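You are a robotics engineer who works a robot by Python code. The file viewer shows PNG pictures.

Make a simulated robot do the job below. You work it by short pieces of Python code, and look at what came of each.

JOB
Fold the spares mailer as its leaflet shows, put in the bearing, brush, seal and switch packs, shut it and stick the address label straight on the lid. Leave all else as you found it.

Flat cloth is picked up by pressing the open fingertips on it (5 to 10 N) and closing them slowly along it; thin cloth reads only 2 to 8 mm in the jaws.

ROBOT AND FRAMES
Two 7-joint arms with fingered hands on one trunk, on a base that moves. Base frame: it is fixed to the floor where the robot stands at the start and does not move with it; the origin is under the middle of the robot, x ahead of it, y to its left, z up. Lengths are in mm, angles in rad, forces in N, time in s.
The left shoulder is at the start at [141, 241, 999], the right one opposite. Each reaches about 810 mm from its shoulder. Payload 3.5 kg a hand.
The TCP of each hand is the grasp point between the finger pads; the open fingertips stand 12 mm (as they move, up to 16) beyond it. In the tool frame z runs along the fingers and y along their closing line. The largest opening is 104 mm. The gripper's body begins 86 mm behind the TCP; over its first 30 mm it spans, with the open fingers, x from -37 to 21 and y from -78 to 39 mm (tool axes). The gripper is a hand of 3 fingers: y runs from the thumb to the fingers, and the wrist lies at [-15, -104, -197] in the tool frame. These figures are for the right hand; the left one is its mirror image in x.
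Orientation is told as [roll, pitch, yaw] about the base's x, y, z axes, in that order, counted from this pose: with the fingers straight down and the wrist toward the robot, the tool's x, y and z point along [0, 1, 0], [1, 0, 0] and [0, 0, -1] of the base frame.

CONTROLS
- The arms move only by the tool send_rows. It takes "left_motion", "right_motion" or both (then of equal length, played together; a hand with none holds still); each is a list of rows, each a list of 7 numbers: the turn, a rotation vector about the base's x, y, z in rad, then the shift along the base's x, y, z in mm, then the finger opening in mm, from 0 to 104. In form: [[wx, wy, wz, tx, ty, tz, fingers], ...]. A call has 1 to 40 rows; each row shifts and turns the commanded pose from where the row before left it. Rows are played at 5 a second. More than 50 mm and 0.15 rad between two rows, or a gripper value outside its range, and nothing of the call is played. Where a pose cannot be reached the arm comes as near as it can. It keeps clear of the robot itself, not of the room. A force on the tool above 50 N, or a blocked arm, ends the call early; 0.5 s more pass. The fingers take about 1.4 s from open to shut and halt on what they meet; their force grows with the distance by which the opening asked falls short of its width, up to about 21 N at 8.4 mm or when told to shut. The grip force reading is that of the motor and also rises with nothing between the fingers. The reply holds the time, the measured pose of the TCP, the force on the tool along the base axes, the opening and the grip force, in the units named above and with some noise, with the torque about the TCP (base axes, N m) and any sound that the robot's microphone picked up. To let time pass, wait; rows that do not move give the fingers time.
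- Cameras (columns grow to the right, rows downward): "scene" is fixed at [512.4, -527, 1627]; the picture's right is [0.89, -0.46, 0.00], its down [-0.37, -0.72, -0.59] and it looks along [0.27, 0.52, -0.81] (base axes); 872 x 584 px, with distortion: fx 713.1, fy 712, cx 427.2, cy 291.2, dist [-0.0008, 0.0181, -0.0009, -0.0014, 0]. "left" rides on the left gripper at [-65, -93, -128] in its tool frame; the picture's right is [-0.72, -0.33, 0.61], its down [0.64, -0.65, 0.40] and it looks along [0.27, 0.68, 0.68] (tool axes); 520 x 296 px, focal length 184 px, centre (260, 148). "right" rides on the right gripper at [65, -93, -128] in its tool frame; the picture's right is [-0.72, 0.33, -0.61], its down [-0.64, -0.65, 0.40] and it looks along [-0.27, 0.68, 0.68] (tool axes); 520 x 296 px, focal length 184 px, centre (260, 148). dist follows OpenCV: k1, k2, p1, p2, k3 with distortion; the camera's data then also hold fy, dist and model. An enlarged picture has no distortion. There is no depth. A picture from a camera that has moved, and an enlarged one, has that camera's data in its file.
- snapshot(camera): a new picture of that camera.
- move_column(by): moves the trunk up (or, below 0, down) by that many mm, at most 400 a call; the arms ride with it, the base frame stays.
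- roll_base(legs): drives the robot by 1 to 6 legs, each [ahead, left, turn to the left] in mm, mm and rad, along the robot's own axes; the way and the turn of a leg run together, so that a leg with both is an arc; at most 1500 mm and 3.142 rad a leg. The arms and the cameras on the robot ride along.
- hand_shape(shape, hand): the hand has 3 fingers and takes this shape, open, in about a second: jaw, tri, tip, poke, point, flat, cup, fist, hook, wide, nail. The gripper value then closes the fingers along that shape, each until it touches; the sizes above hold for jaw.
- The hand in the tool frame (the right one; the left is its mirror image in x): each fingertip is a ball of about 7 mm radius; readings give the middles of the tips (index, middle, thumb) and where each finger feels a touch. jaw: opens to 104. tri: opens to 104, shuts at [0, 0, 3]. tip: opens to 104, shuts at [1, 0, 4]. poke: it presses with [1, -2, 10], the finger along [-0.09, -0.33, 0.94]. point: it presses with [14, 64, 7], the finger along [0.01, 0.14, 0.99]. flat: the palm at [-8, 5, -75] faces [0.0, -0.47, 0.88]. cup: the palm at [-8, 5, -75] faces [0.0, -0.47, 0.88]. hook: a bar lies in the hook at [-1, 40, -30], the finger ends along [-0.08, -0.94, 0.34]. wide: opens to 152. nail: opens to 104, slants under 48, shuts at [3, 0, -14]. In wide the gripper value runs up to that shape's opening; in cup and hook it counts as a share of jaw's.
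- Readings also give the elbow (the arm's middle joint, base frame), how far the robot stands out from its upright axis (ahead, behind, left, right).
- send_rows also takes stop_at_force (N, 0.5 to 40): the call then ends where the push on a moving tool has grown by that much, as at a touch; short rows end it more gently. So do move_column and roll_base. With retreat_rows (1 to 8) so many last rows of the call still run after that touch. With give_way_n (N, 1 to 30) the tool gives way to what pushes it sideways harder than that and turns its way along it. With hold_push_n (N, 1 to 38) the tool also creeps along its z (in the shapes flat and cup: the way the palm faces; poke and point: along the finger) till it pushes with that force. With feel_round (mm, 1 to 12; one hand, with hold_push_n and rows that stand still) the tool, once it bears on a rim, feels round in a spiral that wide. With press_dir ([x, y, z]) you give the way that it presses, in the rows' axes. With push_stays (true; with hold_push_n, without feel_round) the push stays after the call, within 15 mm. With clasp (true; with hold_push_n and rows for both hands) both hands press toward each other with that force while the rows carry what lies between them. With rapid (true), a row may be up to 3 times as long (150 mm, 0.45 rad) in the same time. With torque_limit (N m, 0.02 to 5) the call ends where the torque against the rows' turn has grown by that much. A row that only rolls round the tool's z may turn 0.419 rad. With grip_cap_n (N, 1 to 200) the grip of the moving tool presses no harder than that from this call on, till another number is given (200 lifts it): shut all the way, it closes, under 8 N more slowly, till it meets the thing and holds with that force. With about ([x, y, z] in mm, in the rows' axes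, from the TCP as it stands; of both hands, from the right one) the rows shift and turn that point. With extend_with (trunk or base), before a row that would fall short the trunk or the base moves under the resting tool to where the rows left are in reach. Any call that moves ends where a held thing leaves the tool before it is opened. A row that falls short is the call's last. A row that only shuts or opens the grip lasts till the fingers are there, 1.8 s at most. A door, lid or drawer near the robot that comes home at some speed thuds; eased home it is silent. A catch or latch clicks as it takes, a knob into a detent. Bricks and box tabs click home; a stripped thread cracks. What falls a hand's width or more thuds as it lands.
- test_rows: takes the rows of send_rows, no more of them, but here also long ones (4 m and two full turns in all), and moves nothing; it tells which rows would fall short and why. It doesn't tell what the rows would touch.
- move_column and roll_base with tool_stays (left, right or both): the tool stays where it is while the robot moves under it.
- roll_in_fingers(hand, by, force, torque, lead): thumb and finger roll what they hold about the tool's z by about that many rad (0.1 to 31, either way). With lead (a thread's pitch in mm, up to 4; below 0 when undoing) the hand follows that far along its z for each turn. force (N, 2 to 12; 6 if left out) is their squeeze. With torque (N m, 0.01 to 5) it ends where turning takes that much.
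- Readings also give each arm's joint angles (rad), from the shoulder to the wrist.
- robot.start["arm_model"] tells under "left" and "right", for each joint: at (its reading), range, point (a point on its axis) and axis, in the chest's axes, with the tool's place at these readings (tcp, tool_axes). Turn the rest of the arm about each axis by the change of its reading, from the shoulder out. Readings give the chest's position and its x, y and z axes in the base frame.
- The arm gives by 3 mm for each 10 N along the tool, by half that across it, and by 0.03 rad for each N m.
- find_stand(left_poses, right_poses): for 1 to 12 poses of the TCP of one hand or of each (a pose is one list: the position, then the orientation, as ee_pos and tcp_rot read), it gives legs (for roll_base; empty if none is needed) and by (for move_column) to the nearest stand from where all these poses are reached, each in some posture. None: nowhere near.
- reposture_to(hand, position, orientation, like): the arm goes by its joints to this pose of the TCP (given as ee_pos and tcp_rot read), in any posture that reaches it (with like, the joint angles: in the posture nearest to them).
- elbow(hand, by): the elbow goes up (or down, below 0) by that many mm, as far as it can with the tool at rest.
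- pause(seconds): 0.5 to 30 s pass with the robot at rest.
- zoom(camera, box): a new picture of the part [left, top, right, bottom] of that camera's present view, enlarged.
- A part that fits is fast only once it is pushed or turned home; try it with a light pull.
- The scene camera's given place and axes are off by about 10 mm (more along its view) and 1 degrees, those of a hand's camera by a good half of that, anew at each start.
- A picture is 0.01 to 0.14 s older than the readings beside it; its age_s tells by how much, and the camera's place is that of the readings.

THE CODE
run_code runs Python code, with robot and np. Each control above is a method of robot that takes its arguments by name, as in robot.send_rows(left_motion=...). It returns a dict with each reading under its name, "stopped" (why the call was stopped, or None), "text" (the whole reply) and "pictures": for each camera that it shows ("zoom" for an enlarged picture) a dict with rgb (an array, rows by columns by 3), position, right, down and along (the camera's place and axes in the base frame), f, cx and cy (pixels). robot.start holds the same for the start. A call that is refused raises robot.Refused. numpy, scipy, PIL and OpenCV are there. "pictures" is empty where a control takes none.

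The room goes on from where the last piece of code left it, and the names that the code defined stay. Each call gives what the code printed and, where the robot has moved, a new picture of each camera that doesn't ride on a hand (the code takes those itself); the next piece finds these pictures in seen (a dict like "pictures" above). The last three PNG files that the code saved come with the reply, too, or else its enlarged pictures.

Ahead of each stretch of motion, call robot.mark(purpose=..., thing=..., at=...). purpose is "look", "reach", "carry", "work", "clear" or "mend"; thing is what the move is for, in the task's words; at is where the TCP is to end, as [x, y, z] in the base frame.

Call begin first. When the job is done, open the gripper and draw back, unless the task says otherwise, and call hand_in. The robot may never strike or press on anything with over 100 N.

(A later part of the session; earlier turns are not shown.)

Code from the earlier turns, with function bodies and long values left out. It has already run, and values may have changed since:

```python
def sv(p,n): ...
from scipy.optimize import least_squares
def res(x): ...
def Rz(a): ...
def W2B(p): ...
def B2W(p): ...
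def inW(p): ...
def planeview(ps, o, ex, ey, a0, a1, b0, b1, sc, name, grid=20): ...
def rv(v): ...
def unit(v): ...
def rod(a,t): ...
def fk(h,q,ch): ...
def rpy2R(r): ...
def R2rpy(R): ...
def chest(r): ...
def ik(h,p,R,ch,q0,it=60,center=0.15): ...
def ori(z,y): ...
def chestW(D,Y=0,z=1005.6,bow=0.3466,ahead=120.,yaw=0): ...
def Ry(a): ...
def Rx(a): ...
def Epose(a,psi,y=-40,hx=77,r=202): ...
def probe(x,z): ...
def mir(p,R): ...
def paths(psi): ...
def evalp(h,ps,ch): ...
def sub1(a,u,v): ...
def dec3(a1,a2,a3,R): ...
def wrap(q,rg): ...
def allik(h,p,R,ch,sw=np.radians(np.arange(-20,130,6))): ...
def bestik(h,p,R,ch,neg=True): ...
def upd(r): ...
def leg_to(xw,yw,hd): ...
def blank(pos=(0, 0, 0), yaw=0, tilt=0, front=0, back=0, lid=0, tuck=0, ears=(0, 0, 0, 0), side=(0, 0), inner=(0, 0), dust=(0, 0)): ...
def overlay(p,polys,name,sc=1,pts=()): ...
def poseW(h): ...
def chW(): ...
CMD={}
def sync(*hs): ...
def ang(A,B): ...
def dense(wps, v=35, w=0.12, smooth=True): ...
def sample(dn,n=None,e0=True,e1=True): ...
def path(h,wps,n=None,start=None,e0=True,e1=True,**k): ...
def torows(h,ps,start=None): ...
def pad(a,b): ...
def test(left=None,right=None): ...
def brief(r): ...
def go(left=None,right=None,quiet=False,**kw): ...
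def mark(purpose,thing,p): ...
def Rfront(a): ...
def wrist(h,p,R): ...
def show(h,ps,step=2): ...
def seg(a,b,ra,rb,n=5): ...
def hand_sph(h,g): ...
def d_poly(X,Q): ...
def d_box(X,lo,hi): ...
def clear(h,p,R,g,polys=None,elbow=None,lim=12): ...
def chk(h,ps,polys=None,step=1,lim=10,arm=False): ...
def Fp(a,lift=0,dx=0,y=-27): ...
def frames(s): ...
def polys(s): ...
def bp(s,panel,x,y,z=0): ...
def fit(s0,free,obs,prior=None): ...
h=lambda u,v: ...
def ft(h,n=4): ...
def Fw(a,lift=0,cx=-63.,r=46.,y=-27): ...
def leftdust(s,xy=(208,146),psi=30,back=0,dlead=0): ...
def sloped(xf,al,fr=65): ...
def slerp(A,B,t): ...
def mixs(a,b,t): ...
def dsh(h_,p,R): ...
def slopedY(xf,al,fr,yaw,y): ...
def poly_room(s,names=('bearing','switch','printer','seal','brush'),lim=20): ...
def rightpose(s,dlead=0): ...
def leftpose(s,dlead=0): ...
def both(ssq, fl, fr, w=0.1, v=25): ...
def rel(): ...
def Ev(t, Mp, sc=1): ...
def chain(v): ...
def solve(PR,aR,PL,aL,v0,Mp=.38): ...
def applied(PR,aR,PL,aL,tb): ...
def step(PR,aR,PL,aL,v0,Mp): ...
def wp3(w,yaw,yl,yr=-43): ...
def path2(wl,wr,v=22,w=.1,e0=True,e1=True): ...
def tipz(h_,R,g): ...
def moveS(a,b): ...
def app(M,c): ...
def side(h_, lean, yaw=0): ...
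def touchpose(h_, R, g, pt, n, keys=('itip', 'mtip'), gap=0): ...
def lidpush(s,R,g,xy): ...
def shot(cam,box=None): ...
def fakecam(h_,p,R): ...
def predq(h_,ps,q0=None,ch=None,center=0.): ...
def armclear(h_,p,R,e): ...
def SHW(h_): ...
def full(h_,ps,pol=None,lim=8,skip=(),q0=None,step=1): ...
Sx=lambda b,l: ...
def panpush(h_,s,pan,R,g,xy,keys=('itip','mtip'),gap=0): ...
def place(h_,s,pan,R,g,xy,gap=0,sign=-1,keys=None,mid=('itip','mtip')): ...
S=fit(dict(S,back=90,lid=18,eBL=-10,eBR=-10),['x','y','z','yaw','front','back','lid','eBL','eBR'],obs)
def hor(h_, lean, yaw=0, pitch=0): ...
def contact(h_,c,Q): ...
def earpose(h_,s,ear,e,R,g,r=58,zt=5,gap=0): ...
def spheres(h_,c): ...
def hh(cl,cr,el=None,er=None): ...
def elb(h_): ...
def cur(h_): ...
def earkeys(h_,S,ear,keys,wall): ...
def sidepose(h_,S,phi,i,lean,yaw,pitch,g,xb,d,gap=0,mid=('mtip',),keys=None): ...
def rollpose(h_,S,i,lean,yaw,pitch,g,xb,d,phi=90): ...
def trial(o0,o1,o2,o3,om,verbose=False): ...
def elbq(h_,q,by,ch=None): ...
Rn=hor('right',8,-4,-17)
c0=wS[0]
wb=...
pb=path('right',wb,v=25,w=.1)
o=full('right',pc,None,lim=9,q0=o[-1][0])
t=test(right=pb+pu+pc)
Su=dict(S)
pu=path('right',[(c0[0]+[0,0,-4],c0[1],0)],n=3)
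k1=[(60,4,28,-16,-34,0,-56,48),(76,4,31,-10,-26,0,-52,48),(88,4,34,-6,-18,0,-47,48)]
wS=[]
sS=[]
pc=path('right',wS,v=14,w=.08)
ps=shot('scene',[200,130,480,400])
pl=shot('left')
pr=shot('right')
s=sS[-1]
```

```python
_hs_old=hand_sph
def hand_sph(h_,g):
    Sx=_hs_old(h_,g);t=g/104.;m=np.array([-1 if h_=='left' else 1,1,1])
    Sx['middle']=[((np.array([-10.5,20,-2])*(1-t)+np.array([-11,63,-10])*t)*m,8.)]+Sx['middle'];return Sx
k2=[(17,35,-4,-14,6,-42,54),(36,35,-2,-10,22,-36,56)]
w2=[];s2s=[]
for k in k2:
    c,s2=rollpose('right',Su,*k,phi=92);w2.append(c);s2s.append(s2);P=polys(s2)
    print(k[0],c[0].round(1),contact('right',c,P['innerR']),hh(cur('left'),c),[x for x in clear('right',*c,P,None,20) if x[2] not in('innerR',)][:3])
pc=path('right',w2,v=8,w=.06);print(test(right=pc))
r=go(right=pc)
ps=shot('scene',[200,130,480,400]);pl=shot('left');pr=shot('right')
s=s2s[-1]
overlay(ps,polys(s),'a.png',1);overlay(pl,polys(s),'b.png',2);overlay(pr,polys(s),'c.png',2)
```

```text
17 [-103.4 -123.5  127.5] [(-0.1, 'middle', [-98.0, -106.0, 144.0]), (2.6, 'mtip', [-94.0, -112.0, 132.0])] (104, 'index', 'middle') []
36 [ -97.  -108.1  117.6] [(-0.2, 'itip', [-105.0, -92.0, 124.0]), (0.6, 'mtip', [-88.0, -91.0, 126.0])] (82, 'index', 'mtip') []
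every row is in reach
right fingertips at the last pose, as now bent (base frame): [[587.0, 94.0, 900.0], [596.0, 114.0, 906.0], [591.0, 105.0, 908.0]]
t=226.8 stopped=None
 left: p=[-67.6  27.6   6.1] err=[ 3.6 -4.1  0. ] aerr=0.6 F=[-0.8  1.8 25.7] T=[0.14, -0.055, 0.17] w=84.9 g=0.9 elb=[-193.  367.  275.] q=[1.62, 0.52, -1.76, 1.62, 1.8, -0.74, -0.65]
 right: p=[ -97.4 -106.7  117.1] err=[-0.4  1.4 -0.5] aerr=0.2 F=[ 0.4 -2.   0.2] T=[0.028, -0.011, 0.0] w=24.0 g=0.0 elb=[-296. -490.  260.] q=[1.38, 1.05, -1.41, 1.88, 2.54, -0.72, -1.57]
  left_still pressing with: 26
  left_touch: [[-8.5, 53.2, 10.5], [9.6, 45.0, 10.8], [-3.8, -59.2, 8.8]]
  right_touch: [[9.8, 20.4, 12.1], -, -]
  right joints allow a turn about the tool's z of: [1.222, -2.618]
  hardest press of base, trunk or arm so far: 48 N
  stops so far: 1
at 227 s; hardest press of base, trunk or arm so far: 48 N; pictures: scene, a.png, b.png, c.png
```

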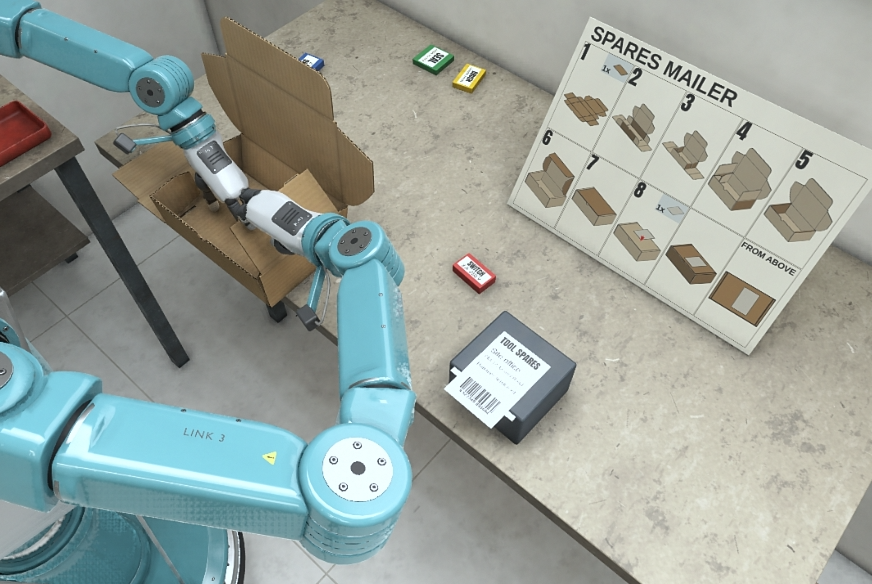

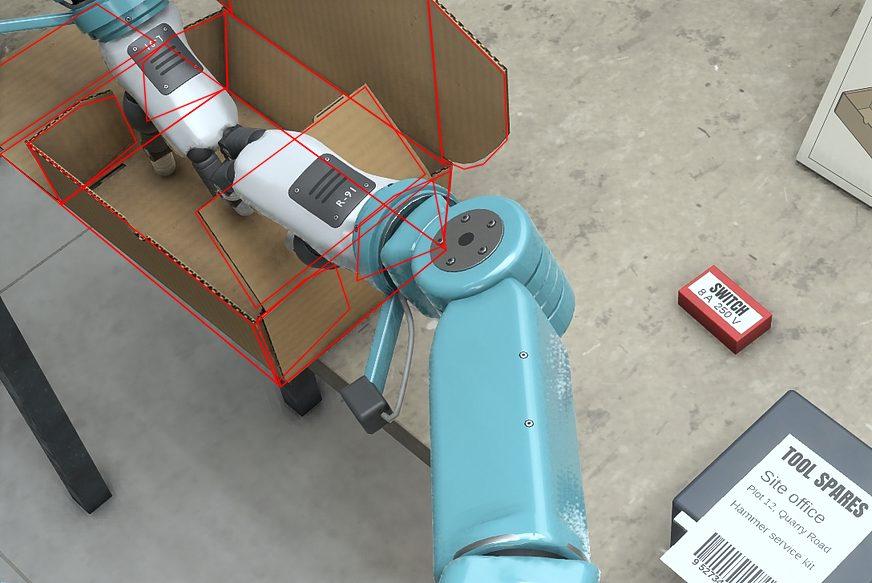

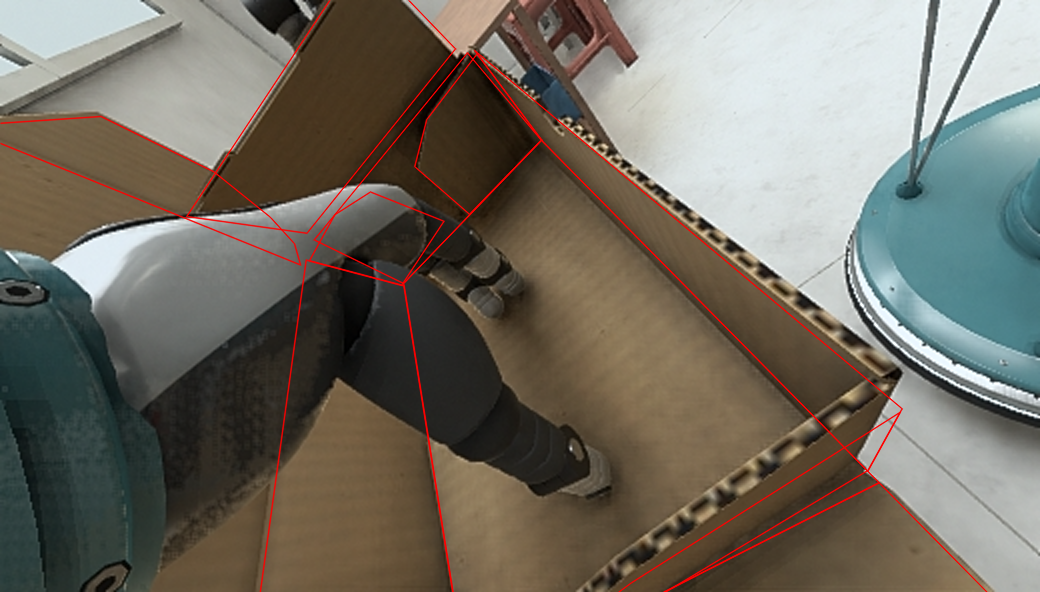

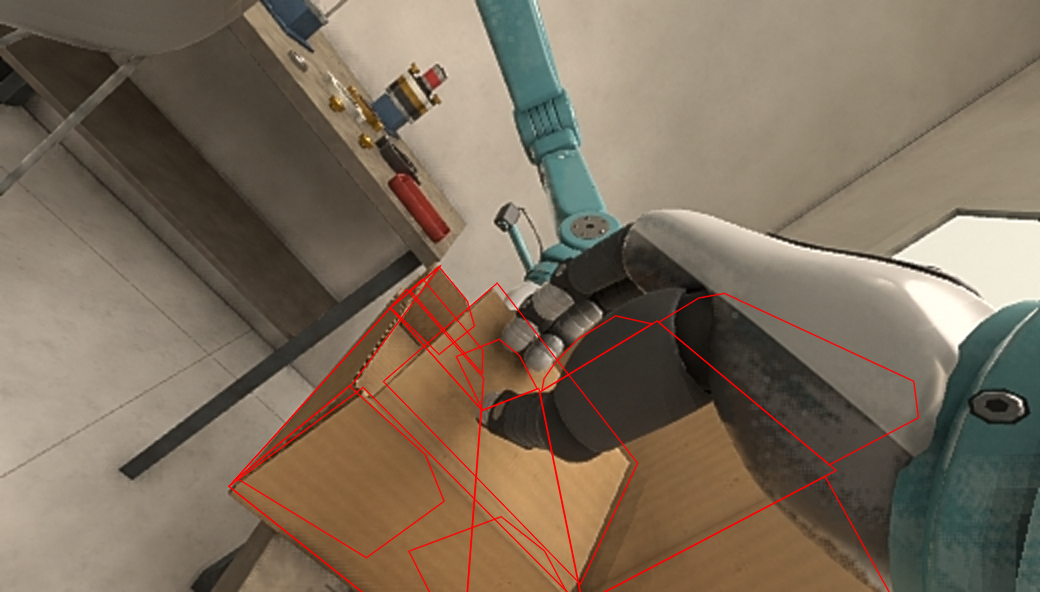

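```python
def straddle(h_,S,i,d,zt,xb,pitch=0,yaw=0,phi=91,gapt=.5,gapf=0):
    n='L' if h_=='left' else 'R';sy=1 if n=='L' else -1;s2=dict(S);s2['s'+n]=phi;s2['i'+n]=i;F=frames(s2)
    A=bp(s2,'inner'+n,xb,sy*(200+d),-(8.8+gapf));B=bp(s2,'side'+n,xb,sy*(120+zt+4),-(9.3+gapt))
    def mk(v):
        R=hor(h_,v[0],yaw,pitch);hs=hand_sph(h_,v[1]);m=R@(hs['itip'][0][0]+hs['mtip'][0][0])/2;p=A-m;return p,R,v[1],p+R@hs['ttip'][0][0]
    so=least_squares(lambda v:(mk(v)[3]-B)[1:],[10,40]);p,R,g,_=mk(so.x);return (p,R,g),s2,so.x[0]
k3=[(55,55,60,-30,-6,-1),(75,55,58,-24,-3,0),(95,55,56,-18,0,0),(115,55,48,-14,0,0),(135,54,36,-12,0,0),(155,52,23,-12,0,0),(168,51,20,-12,0,0)]
w3=[];s3=[]
for k in k3:
    c,s2,l=straddle('right',Su,*k);w3.append(c);s3.append(s2);P=polys(s2)
    print(k[0],c[0].round(1),'lean',round(l),'g',round(c[2]),contact('right',c,P['innerR']),contact('right',c,P['sideR'])[:1],hh(cur('left'),c),[x for x in clear('right',*c,P,None,15) if x[2] not in('innerR','sideR','earFR','earBR')][:3],'inner-left',contact('left',cur('left'),P['innerR'])[0][:2])
cm,_=rollpose('right',Su,43,37,-2,-8,52,-33,56,phi=92)
pc=path('right',[cm]+w3[:3],v=9,w=.06)
for c in pc: print(c[0].round(),round(c[2]),(c[0]+c[1]@hand_sph('right',c[2])['ttip'][0][0]).round())
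print(test(right=pc+path('right',w3[3:],start=pc[-1],v=9)))
```

```text
55 [ -89.8 -107.4   89. ] lean 45 g 61 [(-0.4, 'itip', [-99.0, -79.0, 112.0]), (0.4, 'mtip', [-82.0, -78.0, 114.0])] [(0.5, 'ttip', [-86.0, -132.0, 60.0])] (64, 'index', 'mtip') [] inner-left (55.1, 'index')
75 [ -86.  -100.9   80.1] lean 31 g 61 [(-0.2, 'itip', [-93.0, -67.0, 96.0]), (0.2, 'mtip', [-76.0, -66.0, 96.0])] [(0.5, 'ttip', [-85.0, -132.0, 58.0])] (49, 'index', 'mtip') [] inner-left (34.5, 'middle')
95 [-80.9 -97.5  69.6] lean 17 g 59 [(-0.2, 'mtip', [-70.0, -61.0, 76.0]), (0.2, 'itip', [-87.0, -61.0, 77.0])] [(0.5, 'ttip', [-81.0, -132.0, 56.0])] (32, 'middle', 'mtip') [] inner-left (18.4, 'middle')
115 [-76.9 -97.8  55.6] lean 7 g 55 [(-0.2, 'mtip', [-66.0, -63.0, 56.0]), (0.2, 'itip', [-83.0, -63.0, 57.0])] [(0.5, 'ttip', [-77.0, -132.0, 48.0])] (21, 'middle', 'middle') [] inner-left (14.1, 'middle')
135 [ -74.8 -102.2   40.8] lean 3 g 46 [(-0.2, 'mtip', [-64.0, -72.0, 38.0]), (0.2, 'itip', [-81.0, -72.0, 39.0])] [(0.5, 'ttip', [-75.0, -133.0, 36.0])] (19, 'middle', 'middle') [] inner-left (30.5, 'middle')
155 [ -74.8 -109.5   28.1] lean 5 g 32 [(-0.1, 'mtip', [-64.0, -86.0, 26.0]), (0.1, 'itip', [-81.0, -86.0, 27.0])] [(0.5, 'ttip', [-75.0, -133.0, 23.0])] (30, 'middle', 'middle') [] inner-left (50.9, 'middle')
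168 [ -74.8 -114.8   24. ] lean 3 g 22 [(0.0, 'itip', [-81.0, -97.0, 21.0]), (-0.0, 'mtip', [-64.0, -97.0, 21.0])] [(0.5, 'ttip', [-75.0, -133.0, 20.0])] (34, 'middle', 'middle') [] inner-left (66.7, 'middle')
[ -96. -110.  115.] 29 [ -93. -126.  100.]
[ -94. -113.  109.] 42 [ -90. -134.   90.]
[ -92. -114.  103.] 53 [ -88. -139.   80.]
[ -91. -111.   97.] 56 [ -87. -136.   71.]
[ -90. -108.   91.] 60 [ -87. -133.   63.]
[ -89. -106.   87.] 61 [ -86. -131.   59.]
[ -89. -105.   85.] 61 [ -86. -131.   58.]
[ -88. -103.   84.] 61 [ -86. -131.   58.]
[ -87. -102.   82.] 61 [ -85. -132.   58.]
[ -86. -101.   80.] 61 [ -85. -132.   58.]
[ -85. -100.   78.] 61 [ -84. -132.   58.]
[-84. -99.  76.] 60 [ -83. -132.   57.]
[-83. -98.  73.] 60 [ -82. -132.   57.]
[-82. -98.  71.] 60 [ -81. -132.   56.]
[-81. -98.  70.] 59 [ -81. -132.   56.]
every row is in reach
right fingertips at the last pose, as now bent (base frame): [[599.0, 119.0, 808.0], [615.0, 124.0, 808.0], [619.0, 85.0, 807.0]]
at 227 s; hardest press of base, trunk or arm so far: 48 N; pictures: scene
```

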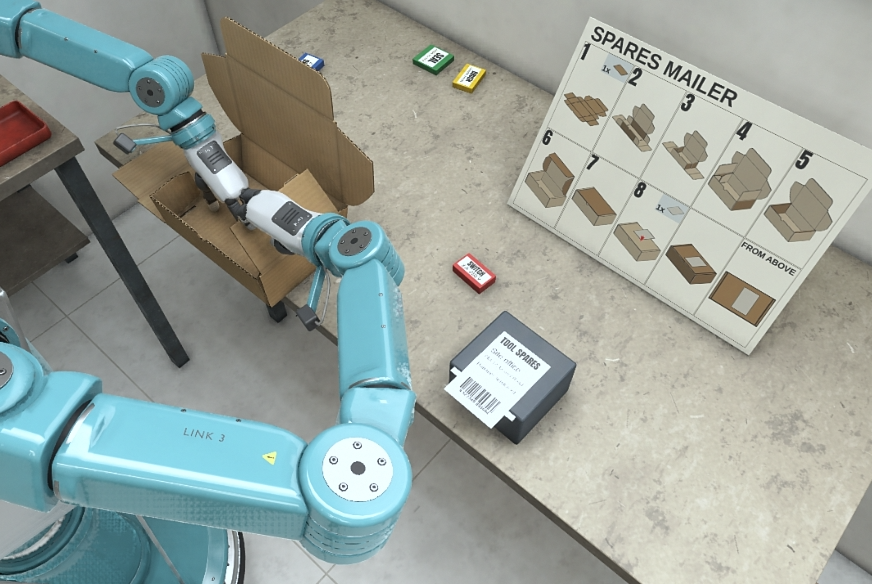

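```python
def quant(h_,ps,g0=None):
    g=CMD[h_][2] if g0 is None else g0;out=[]
    for p,R,gg in ps:
        if abs(gg-g)>=3.2: g=gg
        out.append((p,R,g))
    return out
cm,_=rollpose('right',Su,44,35,-2,-8,50,-33,56,phi=92);cm2,sx=rollpose('right',Su,58,35,-1,-6,61,-30,56,phi=92)
pc=quant('right',path('right',[cm,cm2]+w3[1:3],v=9,w=.06))
for c in pc: print(c[0].round(),round(c[2]),(c[0]+c[1]@hand_sph('right',c[2])['ttip'][0][0]).round(),contact('right',c,polys(sx)['sideR'])[0][:2])
r=go(right=pc)
ps=shot('scene',[200,130,480,400]);pl=shot('left');pr=shot('right')
s=s3[2]
overlay(ps,polys(s),'a.png',1);overlay(pl,polys(s),'b.png',2);overlay(pr,polys(s),'c.png',2)
```

```text
[ -96. -110.  115.] 29 [ -93. -126.  100.] (22.8, 'ttip')
[ -94. -112.  109.] 42 [ -90. -134.   91.] (16.2, 'ttip')
[ -92. -112.  103.] 52 [ -88. -138.   81.] (11.7, 'ttip')
[ -91. -108.   95.] 59 [ -88. -136.   72.] (6.3, 'ttip')
[ -89. -104.   87.] 59 [ -87. -133.   64.] (2.4, 'ttip')
[ -86. -101.   80.] 59 [ -85. -131.   59.] (0.4, 'ttip')
[ -84. -100.   77.] 59 [ -84. -131.   57.] (0.1, 'ttip')
[-83. -99.  73.] 59 [ -83. -131.   55.] (0.0, 'ttip')
[-82. -98.  71.] 59 [ -82. -131.   55.] (0.2, 'ttip')
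[-81. -98.  70.] 59 [ -81. -132.   55.] (0.8, 'ttip')
[-81. -98.  70.] 59 [ -81. -132.   56.] (1.2, 'ttip')
t=229.5 stopped=None
 left: p=[-67.7  27.7   6.1] err=[ 3.5 -4.   0. ] aerr=0.6 F=[-1.   0.4 25.2] T=[0.178, -0.038, 0.11] w=84.8 g=0.7 elb=[-193.  367.  275.] q=[1.62, 0.52, -1.76, 1.62, 1.8, -0.74, -0.65]
 right: p=[-81.  -96.9  72.4] err=[-0.1  0.6  2.8] aerr=0.3 F=[-1.7 -2.2  4. ] T=[0.076, -0.052, -0.02] w=59.0 g=0.8 elb=[-250. -455.  286.] q=[1.61, 0.88, -1.66, 1.79, 2.22, -0.72, -1.08]
  left_still pressing with: 26
  left_touch: [[-8.0, 51.9, 11.3], [8.8, 45.1, 11.7], [-4.4, -58.0, 9.8]]
  right_touch: [-, [-10.1, 33.8, 11.9], [0.3, -29.8, 4.6]]
  right joints allow a turn about the tool's z of: [0.349, -2.618]
  hardest press of base, trunk or arm so far: 48 N
  stops so far: 1
at 230 s; hardest press of base, trunk or arm so far: 48 N; pictures: scene, a.png, b.png, c.png
```

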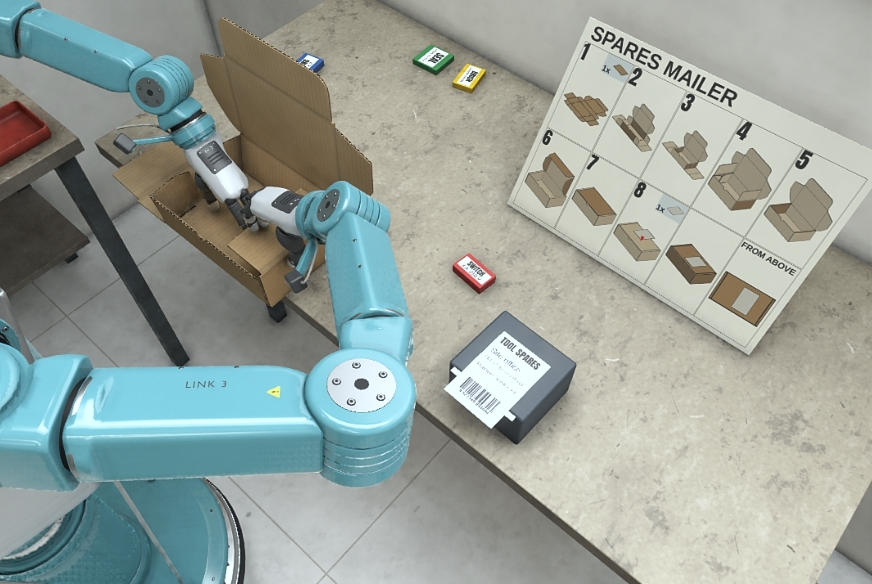

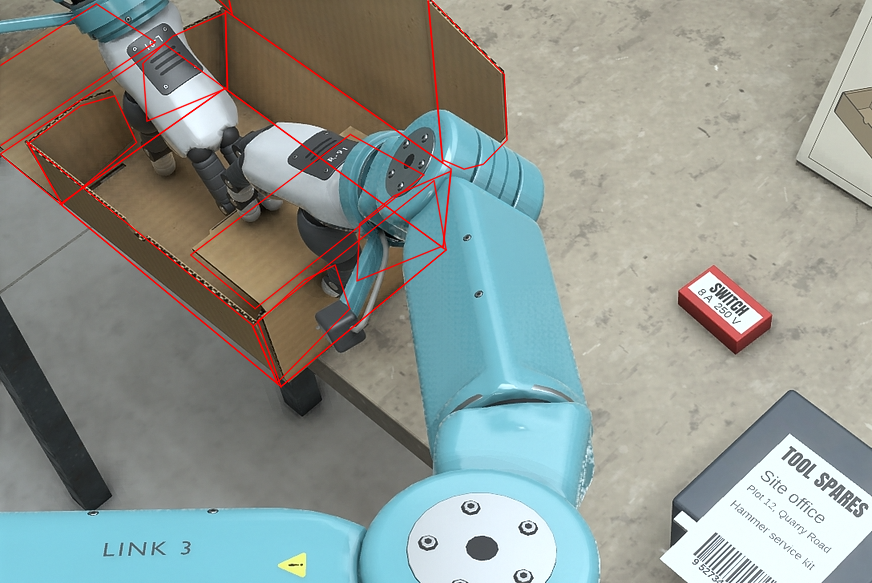

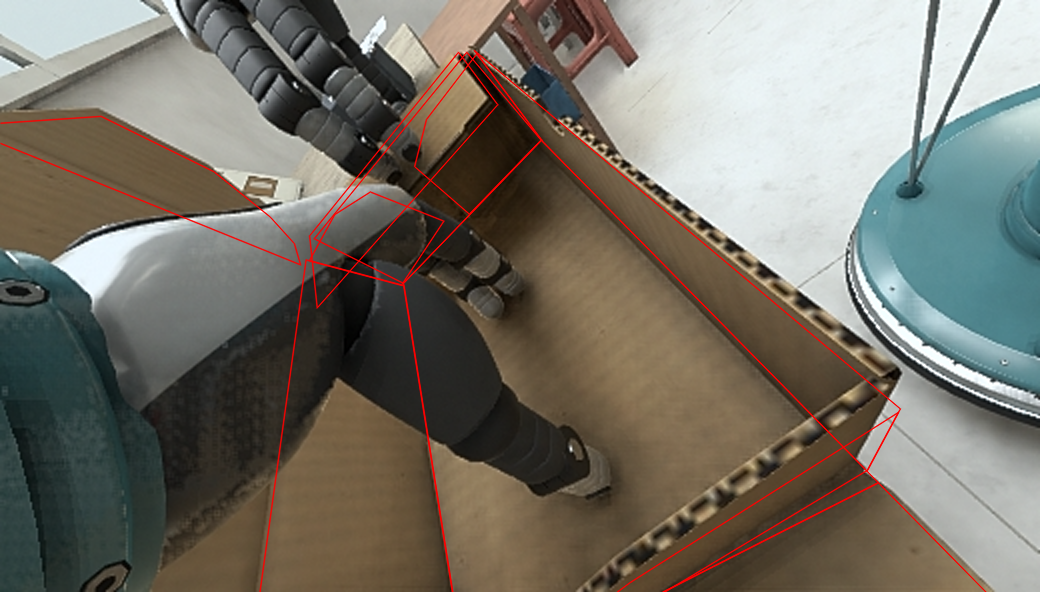

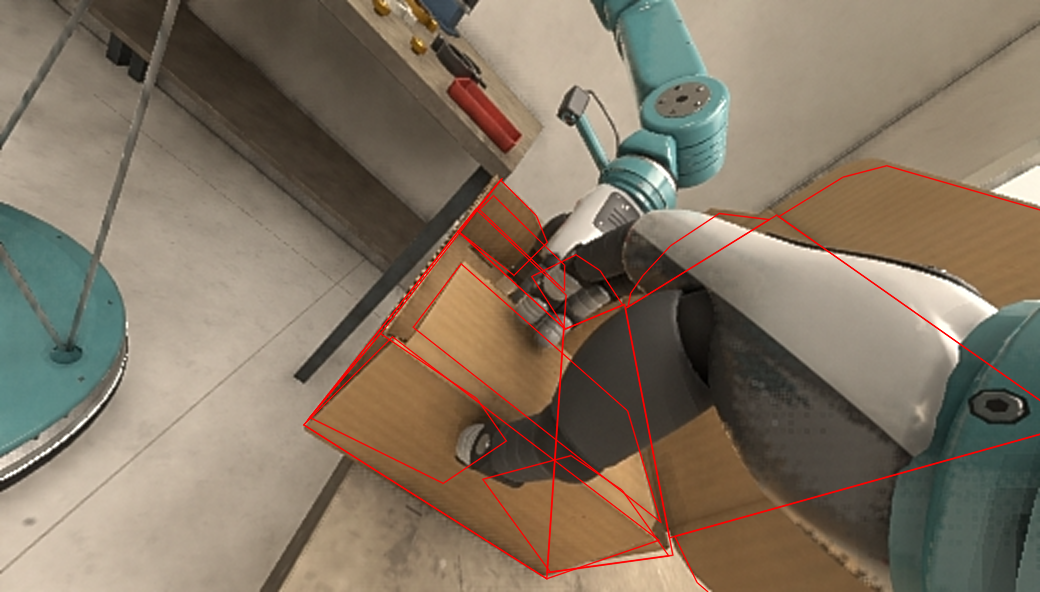

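```python
k3=[(115,54,49,-14,0,0),(135,53,37,-12,0,0),(152,52,26,-12,0,0)]
w3=[];s3=[]
for k in k3:
    c,s2,l=straddle('right',Su,*k,gapt=1.5);w3.append(c);s3.append(s2);print(c[0].round(1),round(l),round(c[2]))
pc=quant('right',path('right',w3,v=6,w=.05));print([round(c[2]) for c in pc])
r=go(right=pc)
ps=shot('scene',[200,130,480,400]);pl=shot('left');pr=shot('right')
s=s3[2]
overlay(ps,polys(s),'a.png',1);overlay(pl,polys(s),'b.png',2);overlay(pr,polys(s),'c.png',2)
```

```text
[-76.9 -98.8  56.3] 7 55
[ -74.8 -103.    41.6] 3 47
[ -74.8 -108.8   30.5] 3 35
[59, 59, 59, 59, 53, 53, 47, 43, 38, 38]
t=231.9 stopped=None
 left: p=[-68.4  30.    7.2] err=[ 2.8 -1.7  1.1] aerr=0.9 F=[ 1.9  0.2 25. ] T=[0.268, -0.03, 0.18] w=85.2 g=0.4 elb=[-192.  363.  276.] q=[1.62, 0.52, -1.76, 1.62, 1.8, -0.74, -0.65]
 right: p=[ -74.7 -100.9   50.8] err=[ 0.1  7.9 20.3] aerr=2.7 F=[-7.8  2.1 36.9] T=[1.413, -0.04, 0.25] w=55.3 g=5.3 elb=[-229. -435.  307.] q=[1.72, 0.78, -1.79, 1.76, 2.04, -0.74, -0.89]
  left_still pressing with: 26
  left_touch: [[-8.1, 51.8, 11.0], [8.3, 45.6, 10.9], [-3.8, -59.3, 9.1]]
  right_touch: [[9.0, 39.1, 9.7], [-9.4, 36.5, 9.7], [0.8, -25.0, 4.4]]
  right joints allow a turn about the tool's z of: [0.349, -2.618]
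  hardest press of base, trunk or arm so far: 48 N
  stops so far: 1
at 232 s; hardest press of base, trunk or arm so far: 48 N; pictures: scene, a.png, b.png, c.png
```

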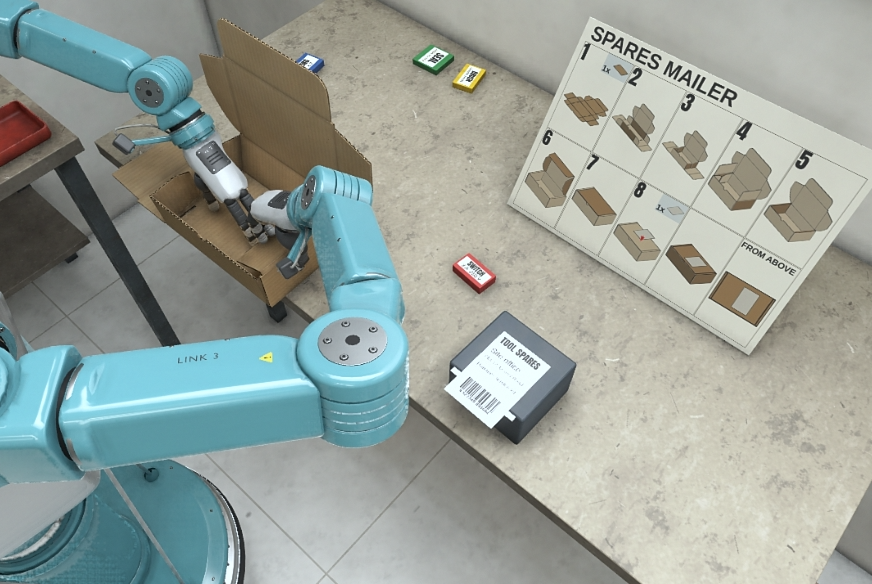

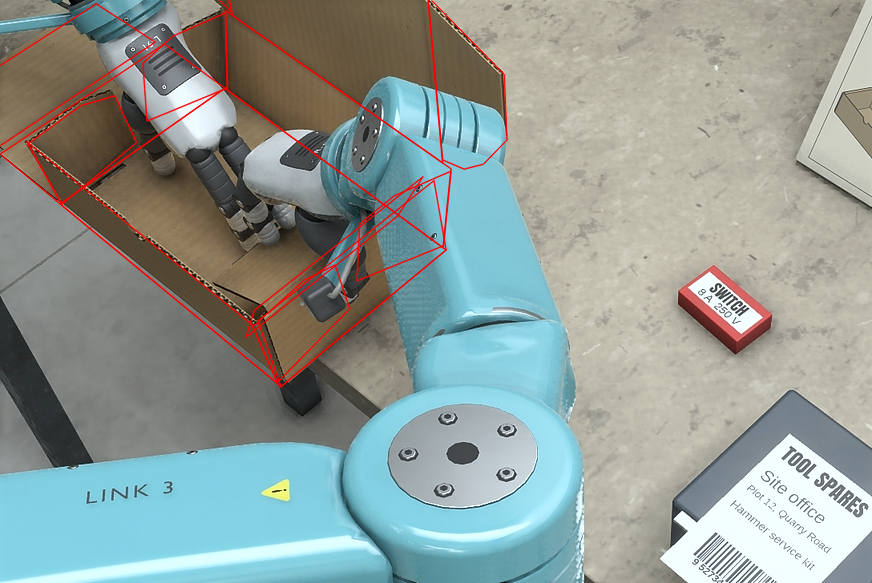

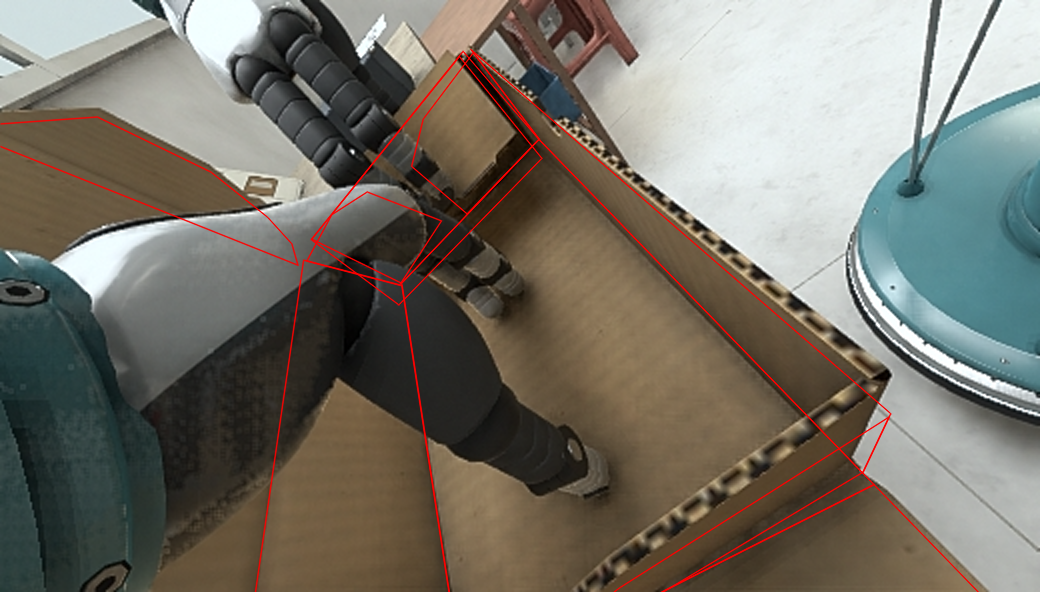

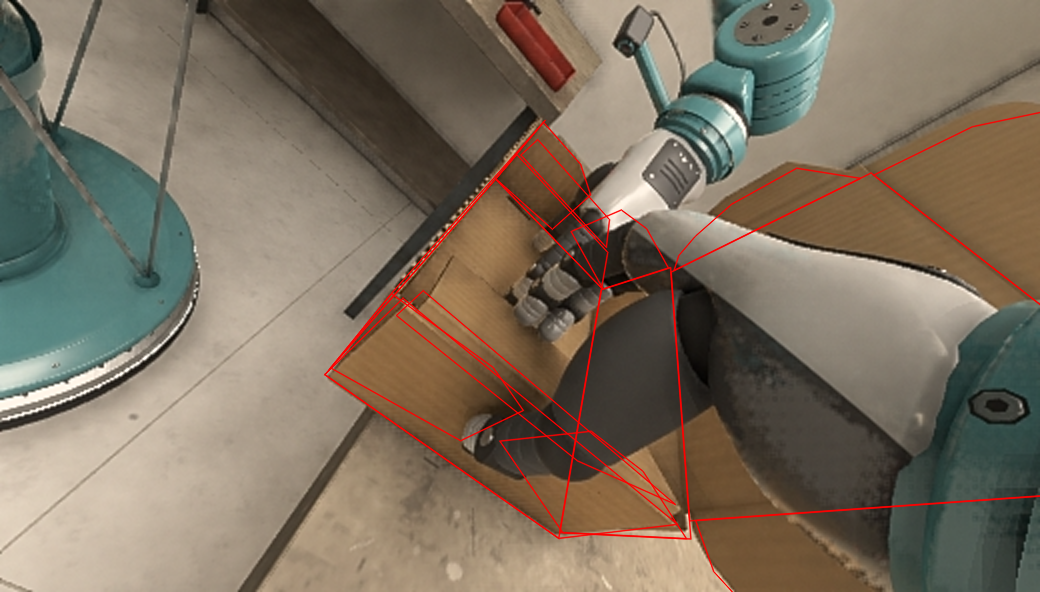

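```python
p,R=poseW('right');c=(p+[0,-1,-1],R,54.)
mark('mend','right inner wall of the mailer',c[0])
r=go(right=path('right',[c],n=3))
z1=shot('left',[180,10,300,110]);z2=shot('right',[280,200,380,290]);z3=shot('scene',[290,170,380,260])
sv(z1,'a.png');sv(z2,'b.png');sv(z3,'c.png')
```

```text
t=233.0 stopped=None
 left: p=[-68.   29.7   7.2] err=[ 3.2 -2.   1.1] aerr=0.8 F=[-0.5  0.4 25.9] T=[0.177, -0.07, 0.11] w=85.1 g=0.4 elb=[-193.  368.  278.] q=[1.62, 0.52, -1.76, 1.62, 1.8, -0.74, -0.65]
 right: p=[-76.1 -99.7  53.1] err=[-1.4  2.2  3.3] aerr=0.6 F=[-1.9 -0.8  7.1] T=[0.336, -0.046, 0.03] w=54.5 g=2.6 elb=[-231. -437.  305.] q=[1.72, 0.79, -1.78, 1.78, 2.03, -0.74, -0.89]
  left_still pressing with: 26
  left_touch: [[-7.1, 51.5, 11.0], [8.1, 46.3, 10.2], [-4.8, -58.5, 8.9]]
  right_touch: [[5.4, 32.1, 9.3], [-8.7, 35.5, 10.6], [1.1, -27.8, 3.8]]
  right joints allow a turn about the tool's z of: [0.349, -2.618]
  hardest press of base, trunk or arm so far: 48 N
  stops so far: 1
at 233 s; hardest press of base, trunk or arm so far: 48 N; pictures: scene, a.png, b.png, c.png
```

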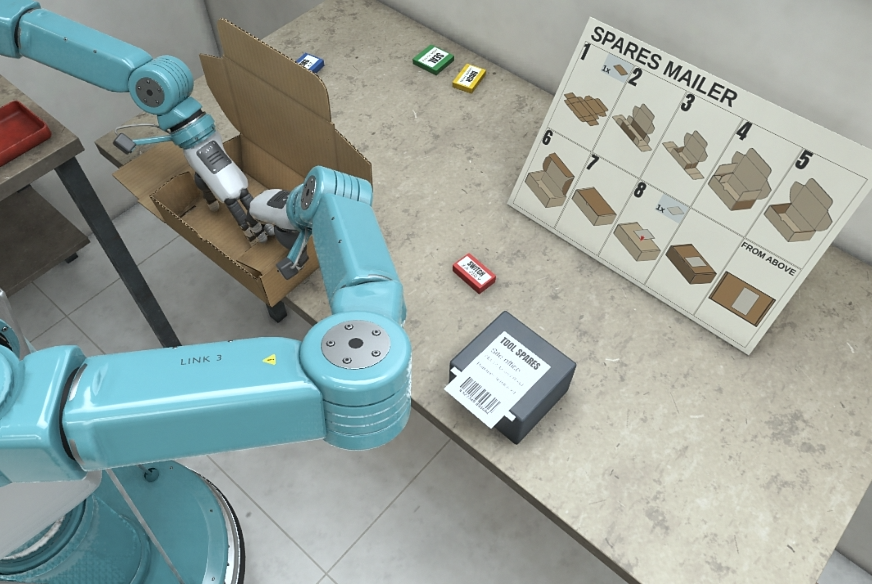

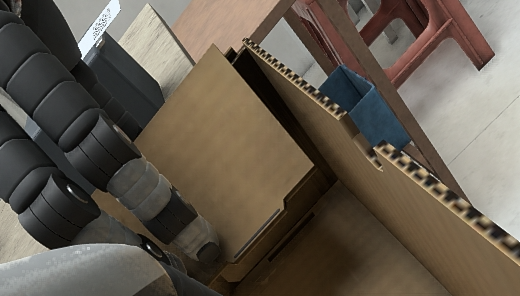

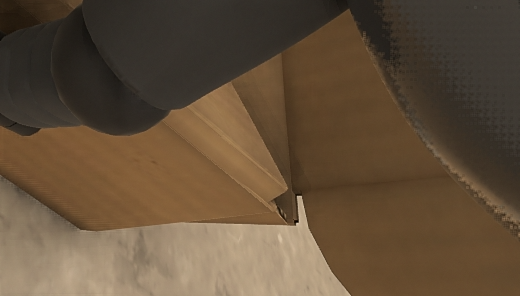

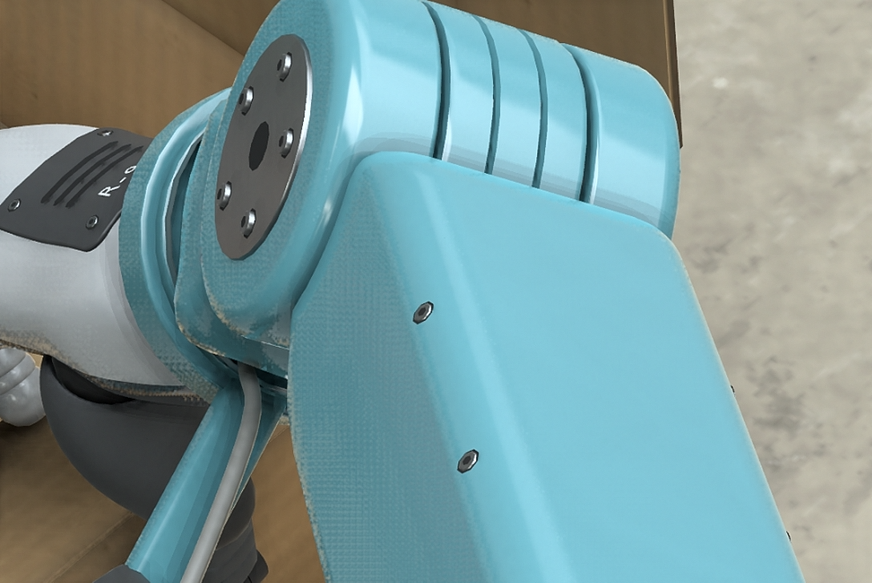

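```python
ps=shot('scene',[60,20,460,380]);pl=shot('left');pr=shot('right');pz=shot('scene',[160,130,300,240])
s=dict(S);s.update(sR=90,iR=118,back=75)
overlay(ps,polys(s),'a.png',1);overlay(pz,polys(s),'b.png',1);overlay(pr,polys(s),'c.png',2)
for pt in(-12,-18):
  for a in(75,88):
    s2=dict(s);s2['back']=a;R=hor('left',4,0,pt);p=bp(s2,'earBL',77+47,117+58);c=(p,R,20 if a==75 else 2)
    print(pt,a,p.round(),dsh('left',p,R),[x for x in clear('left',*c,polys(s2),None,25) if x[2] not in('earBL',)][:5])
```

```text
-12 75 [-27. 115.  56.] 419 []
-12 88 [-40. 115.  45.] 409 [(15, 'flange', 'dustL'), (15, 'index', 'earFL'), (16, 'itip', 'earFL'), (20, 'thumb', 'earFL'), (20, 'ttip', 'earFL')]
-18 75 [-27. 115.  56.] 400 []
-18 88 [-40. 115.  45.] 391 [(14, 'index', 'earFL'), (16, 'itip', 'earFL'), (18, 'thumb', 'earFL'), (21, 'ttip', 'earFL')]
at 233 s; hardest press of base, trunk or arm so far: 48 N; pictures: a.png, b.png, c.png
```

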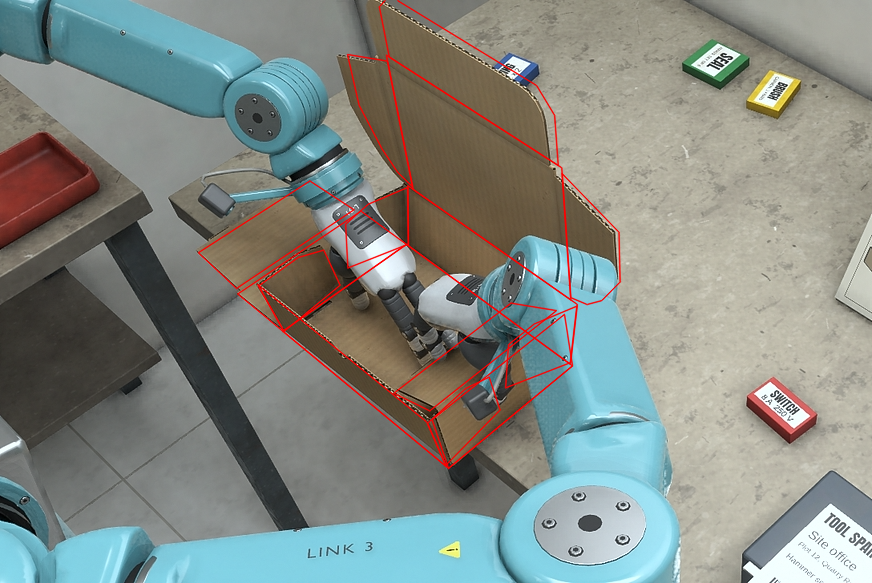

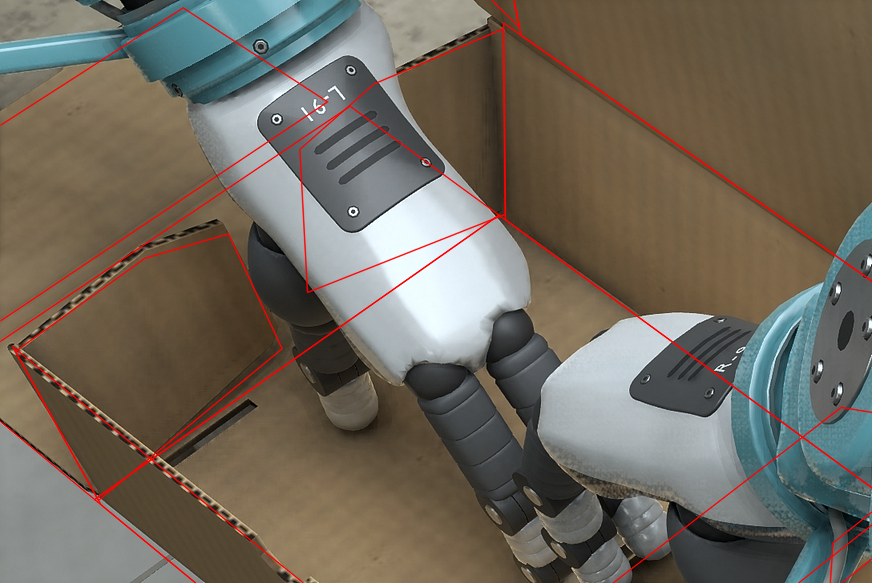

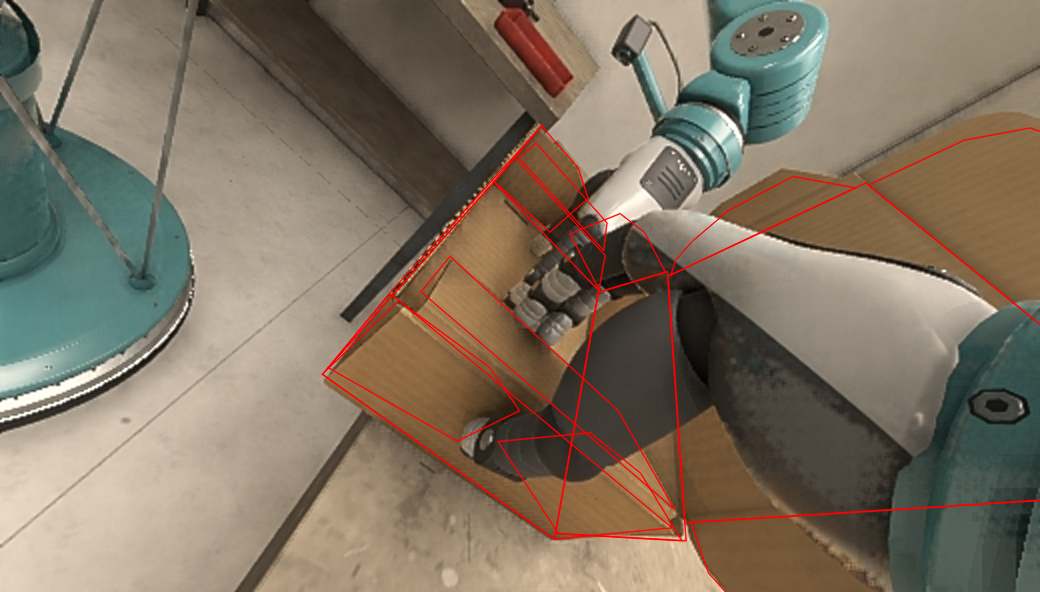

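```python
S.update(sR=90,iR=112,back=77,front=86)
p,R=poseW('left');CMD['left']=(p+[1.5,-1,-12],hor('left',1.2,0,0),86.)
Rg=hor('left',4,0,-14);pg=bp(S,'earBL',77+47,117+57)
wl=[(np.array([-68,30,25.]),hor('left',1.5,0,-1),74),(np.array([-60,48,88.]),hor('left',3,0,-7),46),(pg+[-6,-8,46],Rg,34),(pg+[-3,0,32],Rg,34)]
pl_=path('left',wl,v=28,w=.1)
o=full('left',pl_,polys(S),lim=10,skip=('base','table'));print([hh(c,cur('right'))[0] for c in pl_])
pR,RR=poseW('right');cr=(pR+[0,0,5],RR,58.);pr_=path('right',[cr],n=3)
t=test(left=pl_,right=pr_);print(t)
if t.startswith('every'):
    mark('mend','back wall of the mailer',pg)
    r=go(left=pl_,right=pr_)
    ps=shot('scene',[60,20,460,380]);pl=shot('left');pr=shot('right')
    overlay(ps,polys(S),'a.png',1);overlay(pl,polys(S),'b.png',2);overlay(pr,polys(S),'c.png',2)
```

```text
left 8 rows; arm clearance (149, 'tray') at 0 joint margin 0.68 end elbow [-244.  443.  312.] q [1.7, 0.8, -1.7, 1.8, 1.8, -0.8, -0.9]
[22, 22, 28, 46, 66, 97, 120, 123]
every row is in reach
left fingertips at the last pose, as now bent (base frame): [[576.0, 285.0, 868.0], [590.0, 295.0, 873.0], [544.0, 383.0, 865.0]]
right fingertips at the last pose, as now bent (base frame): [[586.0, 147.0, 845.0], [602.0, 154.0, 846.0], [616.0, 86.0, 839.0]]
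t=236.0 stopped=None
 left: p=[-38.5 118.1  82.2] err=[-7.   2.7 -4.3] aerr=1.0 F=[ 0.5 -0.1  0.2] T=[-0.013, -0.006, -0.03] w=34.5 g=0.0 elb=[-244.  447.  308.] q=[1.73, 0.85, -1.69, 1.83, 1.82, -0.75, -0.83]
 right: p=[ -77.6 -100.6   59.3] err=[-1.5 -0.9  1.2] aerr=0.2 F=[0.1 0.9 1.4] T=[0.031, 0.052, -0.01] w=58.1 g=0.1 elb=[-235. -438.  312.] q=[1.74, 0.8, -1.78, 1.8, 2.02, -0.74, -0.86]
  right_touch: [-, [-6.5, 36.6, 11.8], -]
  left joints allow a turn about the tool's z of: [2.793, -2.967]
  right joints allow a turn about the tool's z of: [0.349, -2.618]
  hardest press of base, trunk or arm so far: 48 N
  stops so far: 1
at 236 s; hardest press of base, trunk or arm so far: 48 N; pictures: scene, a.png, b.png, c.png
```

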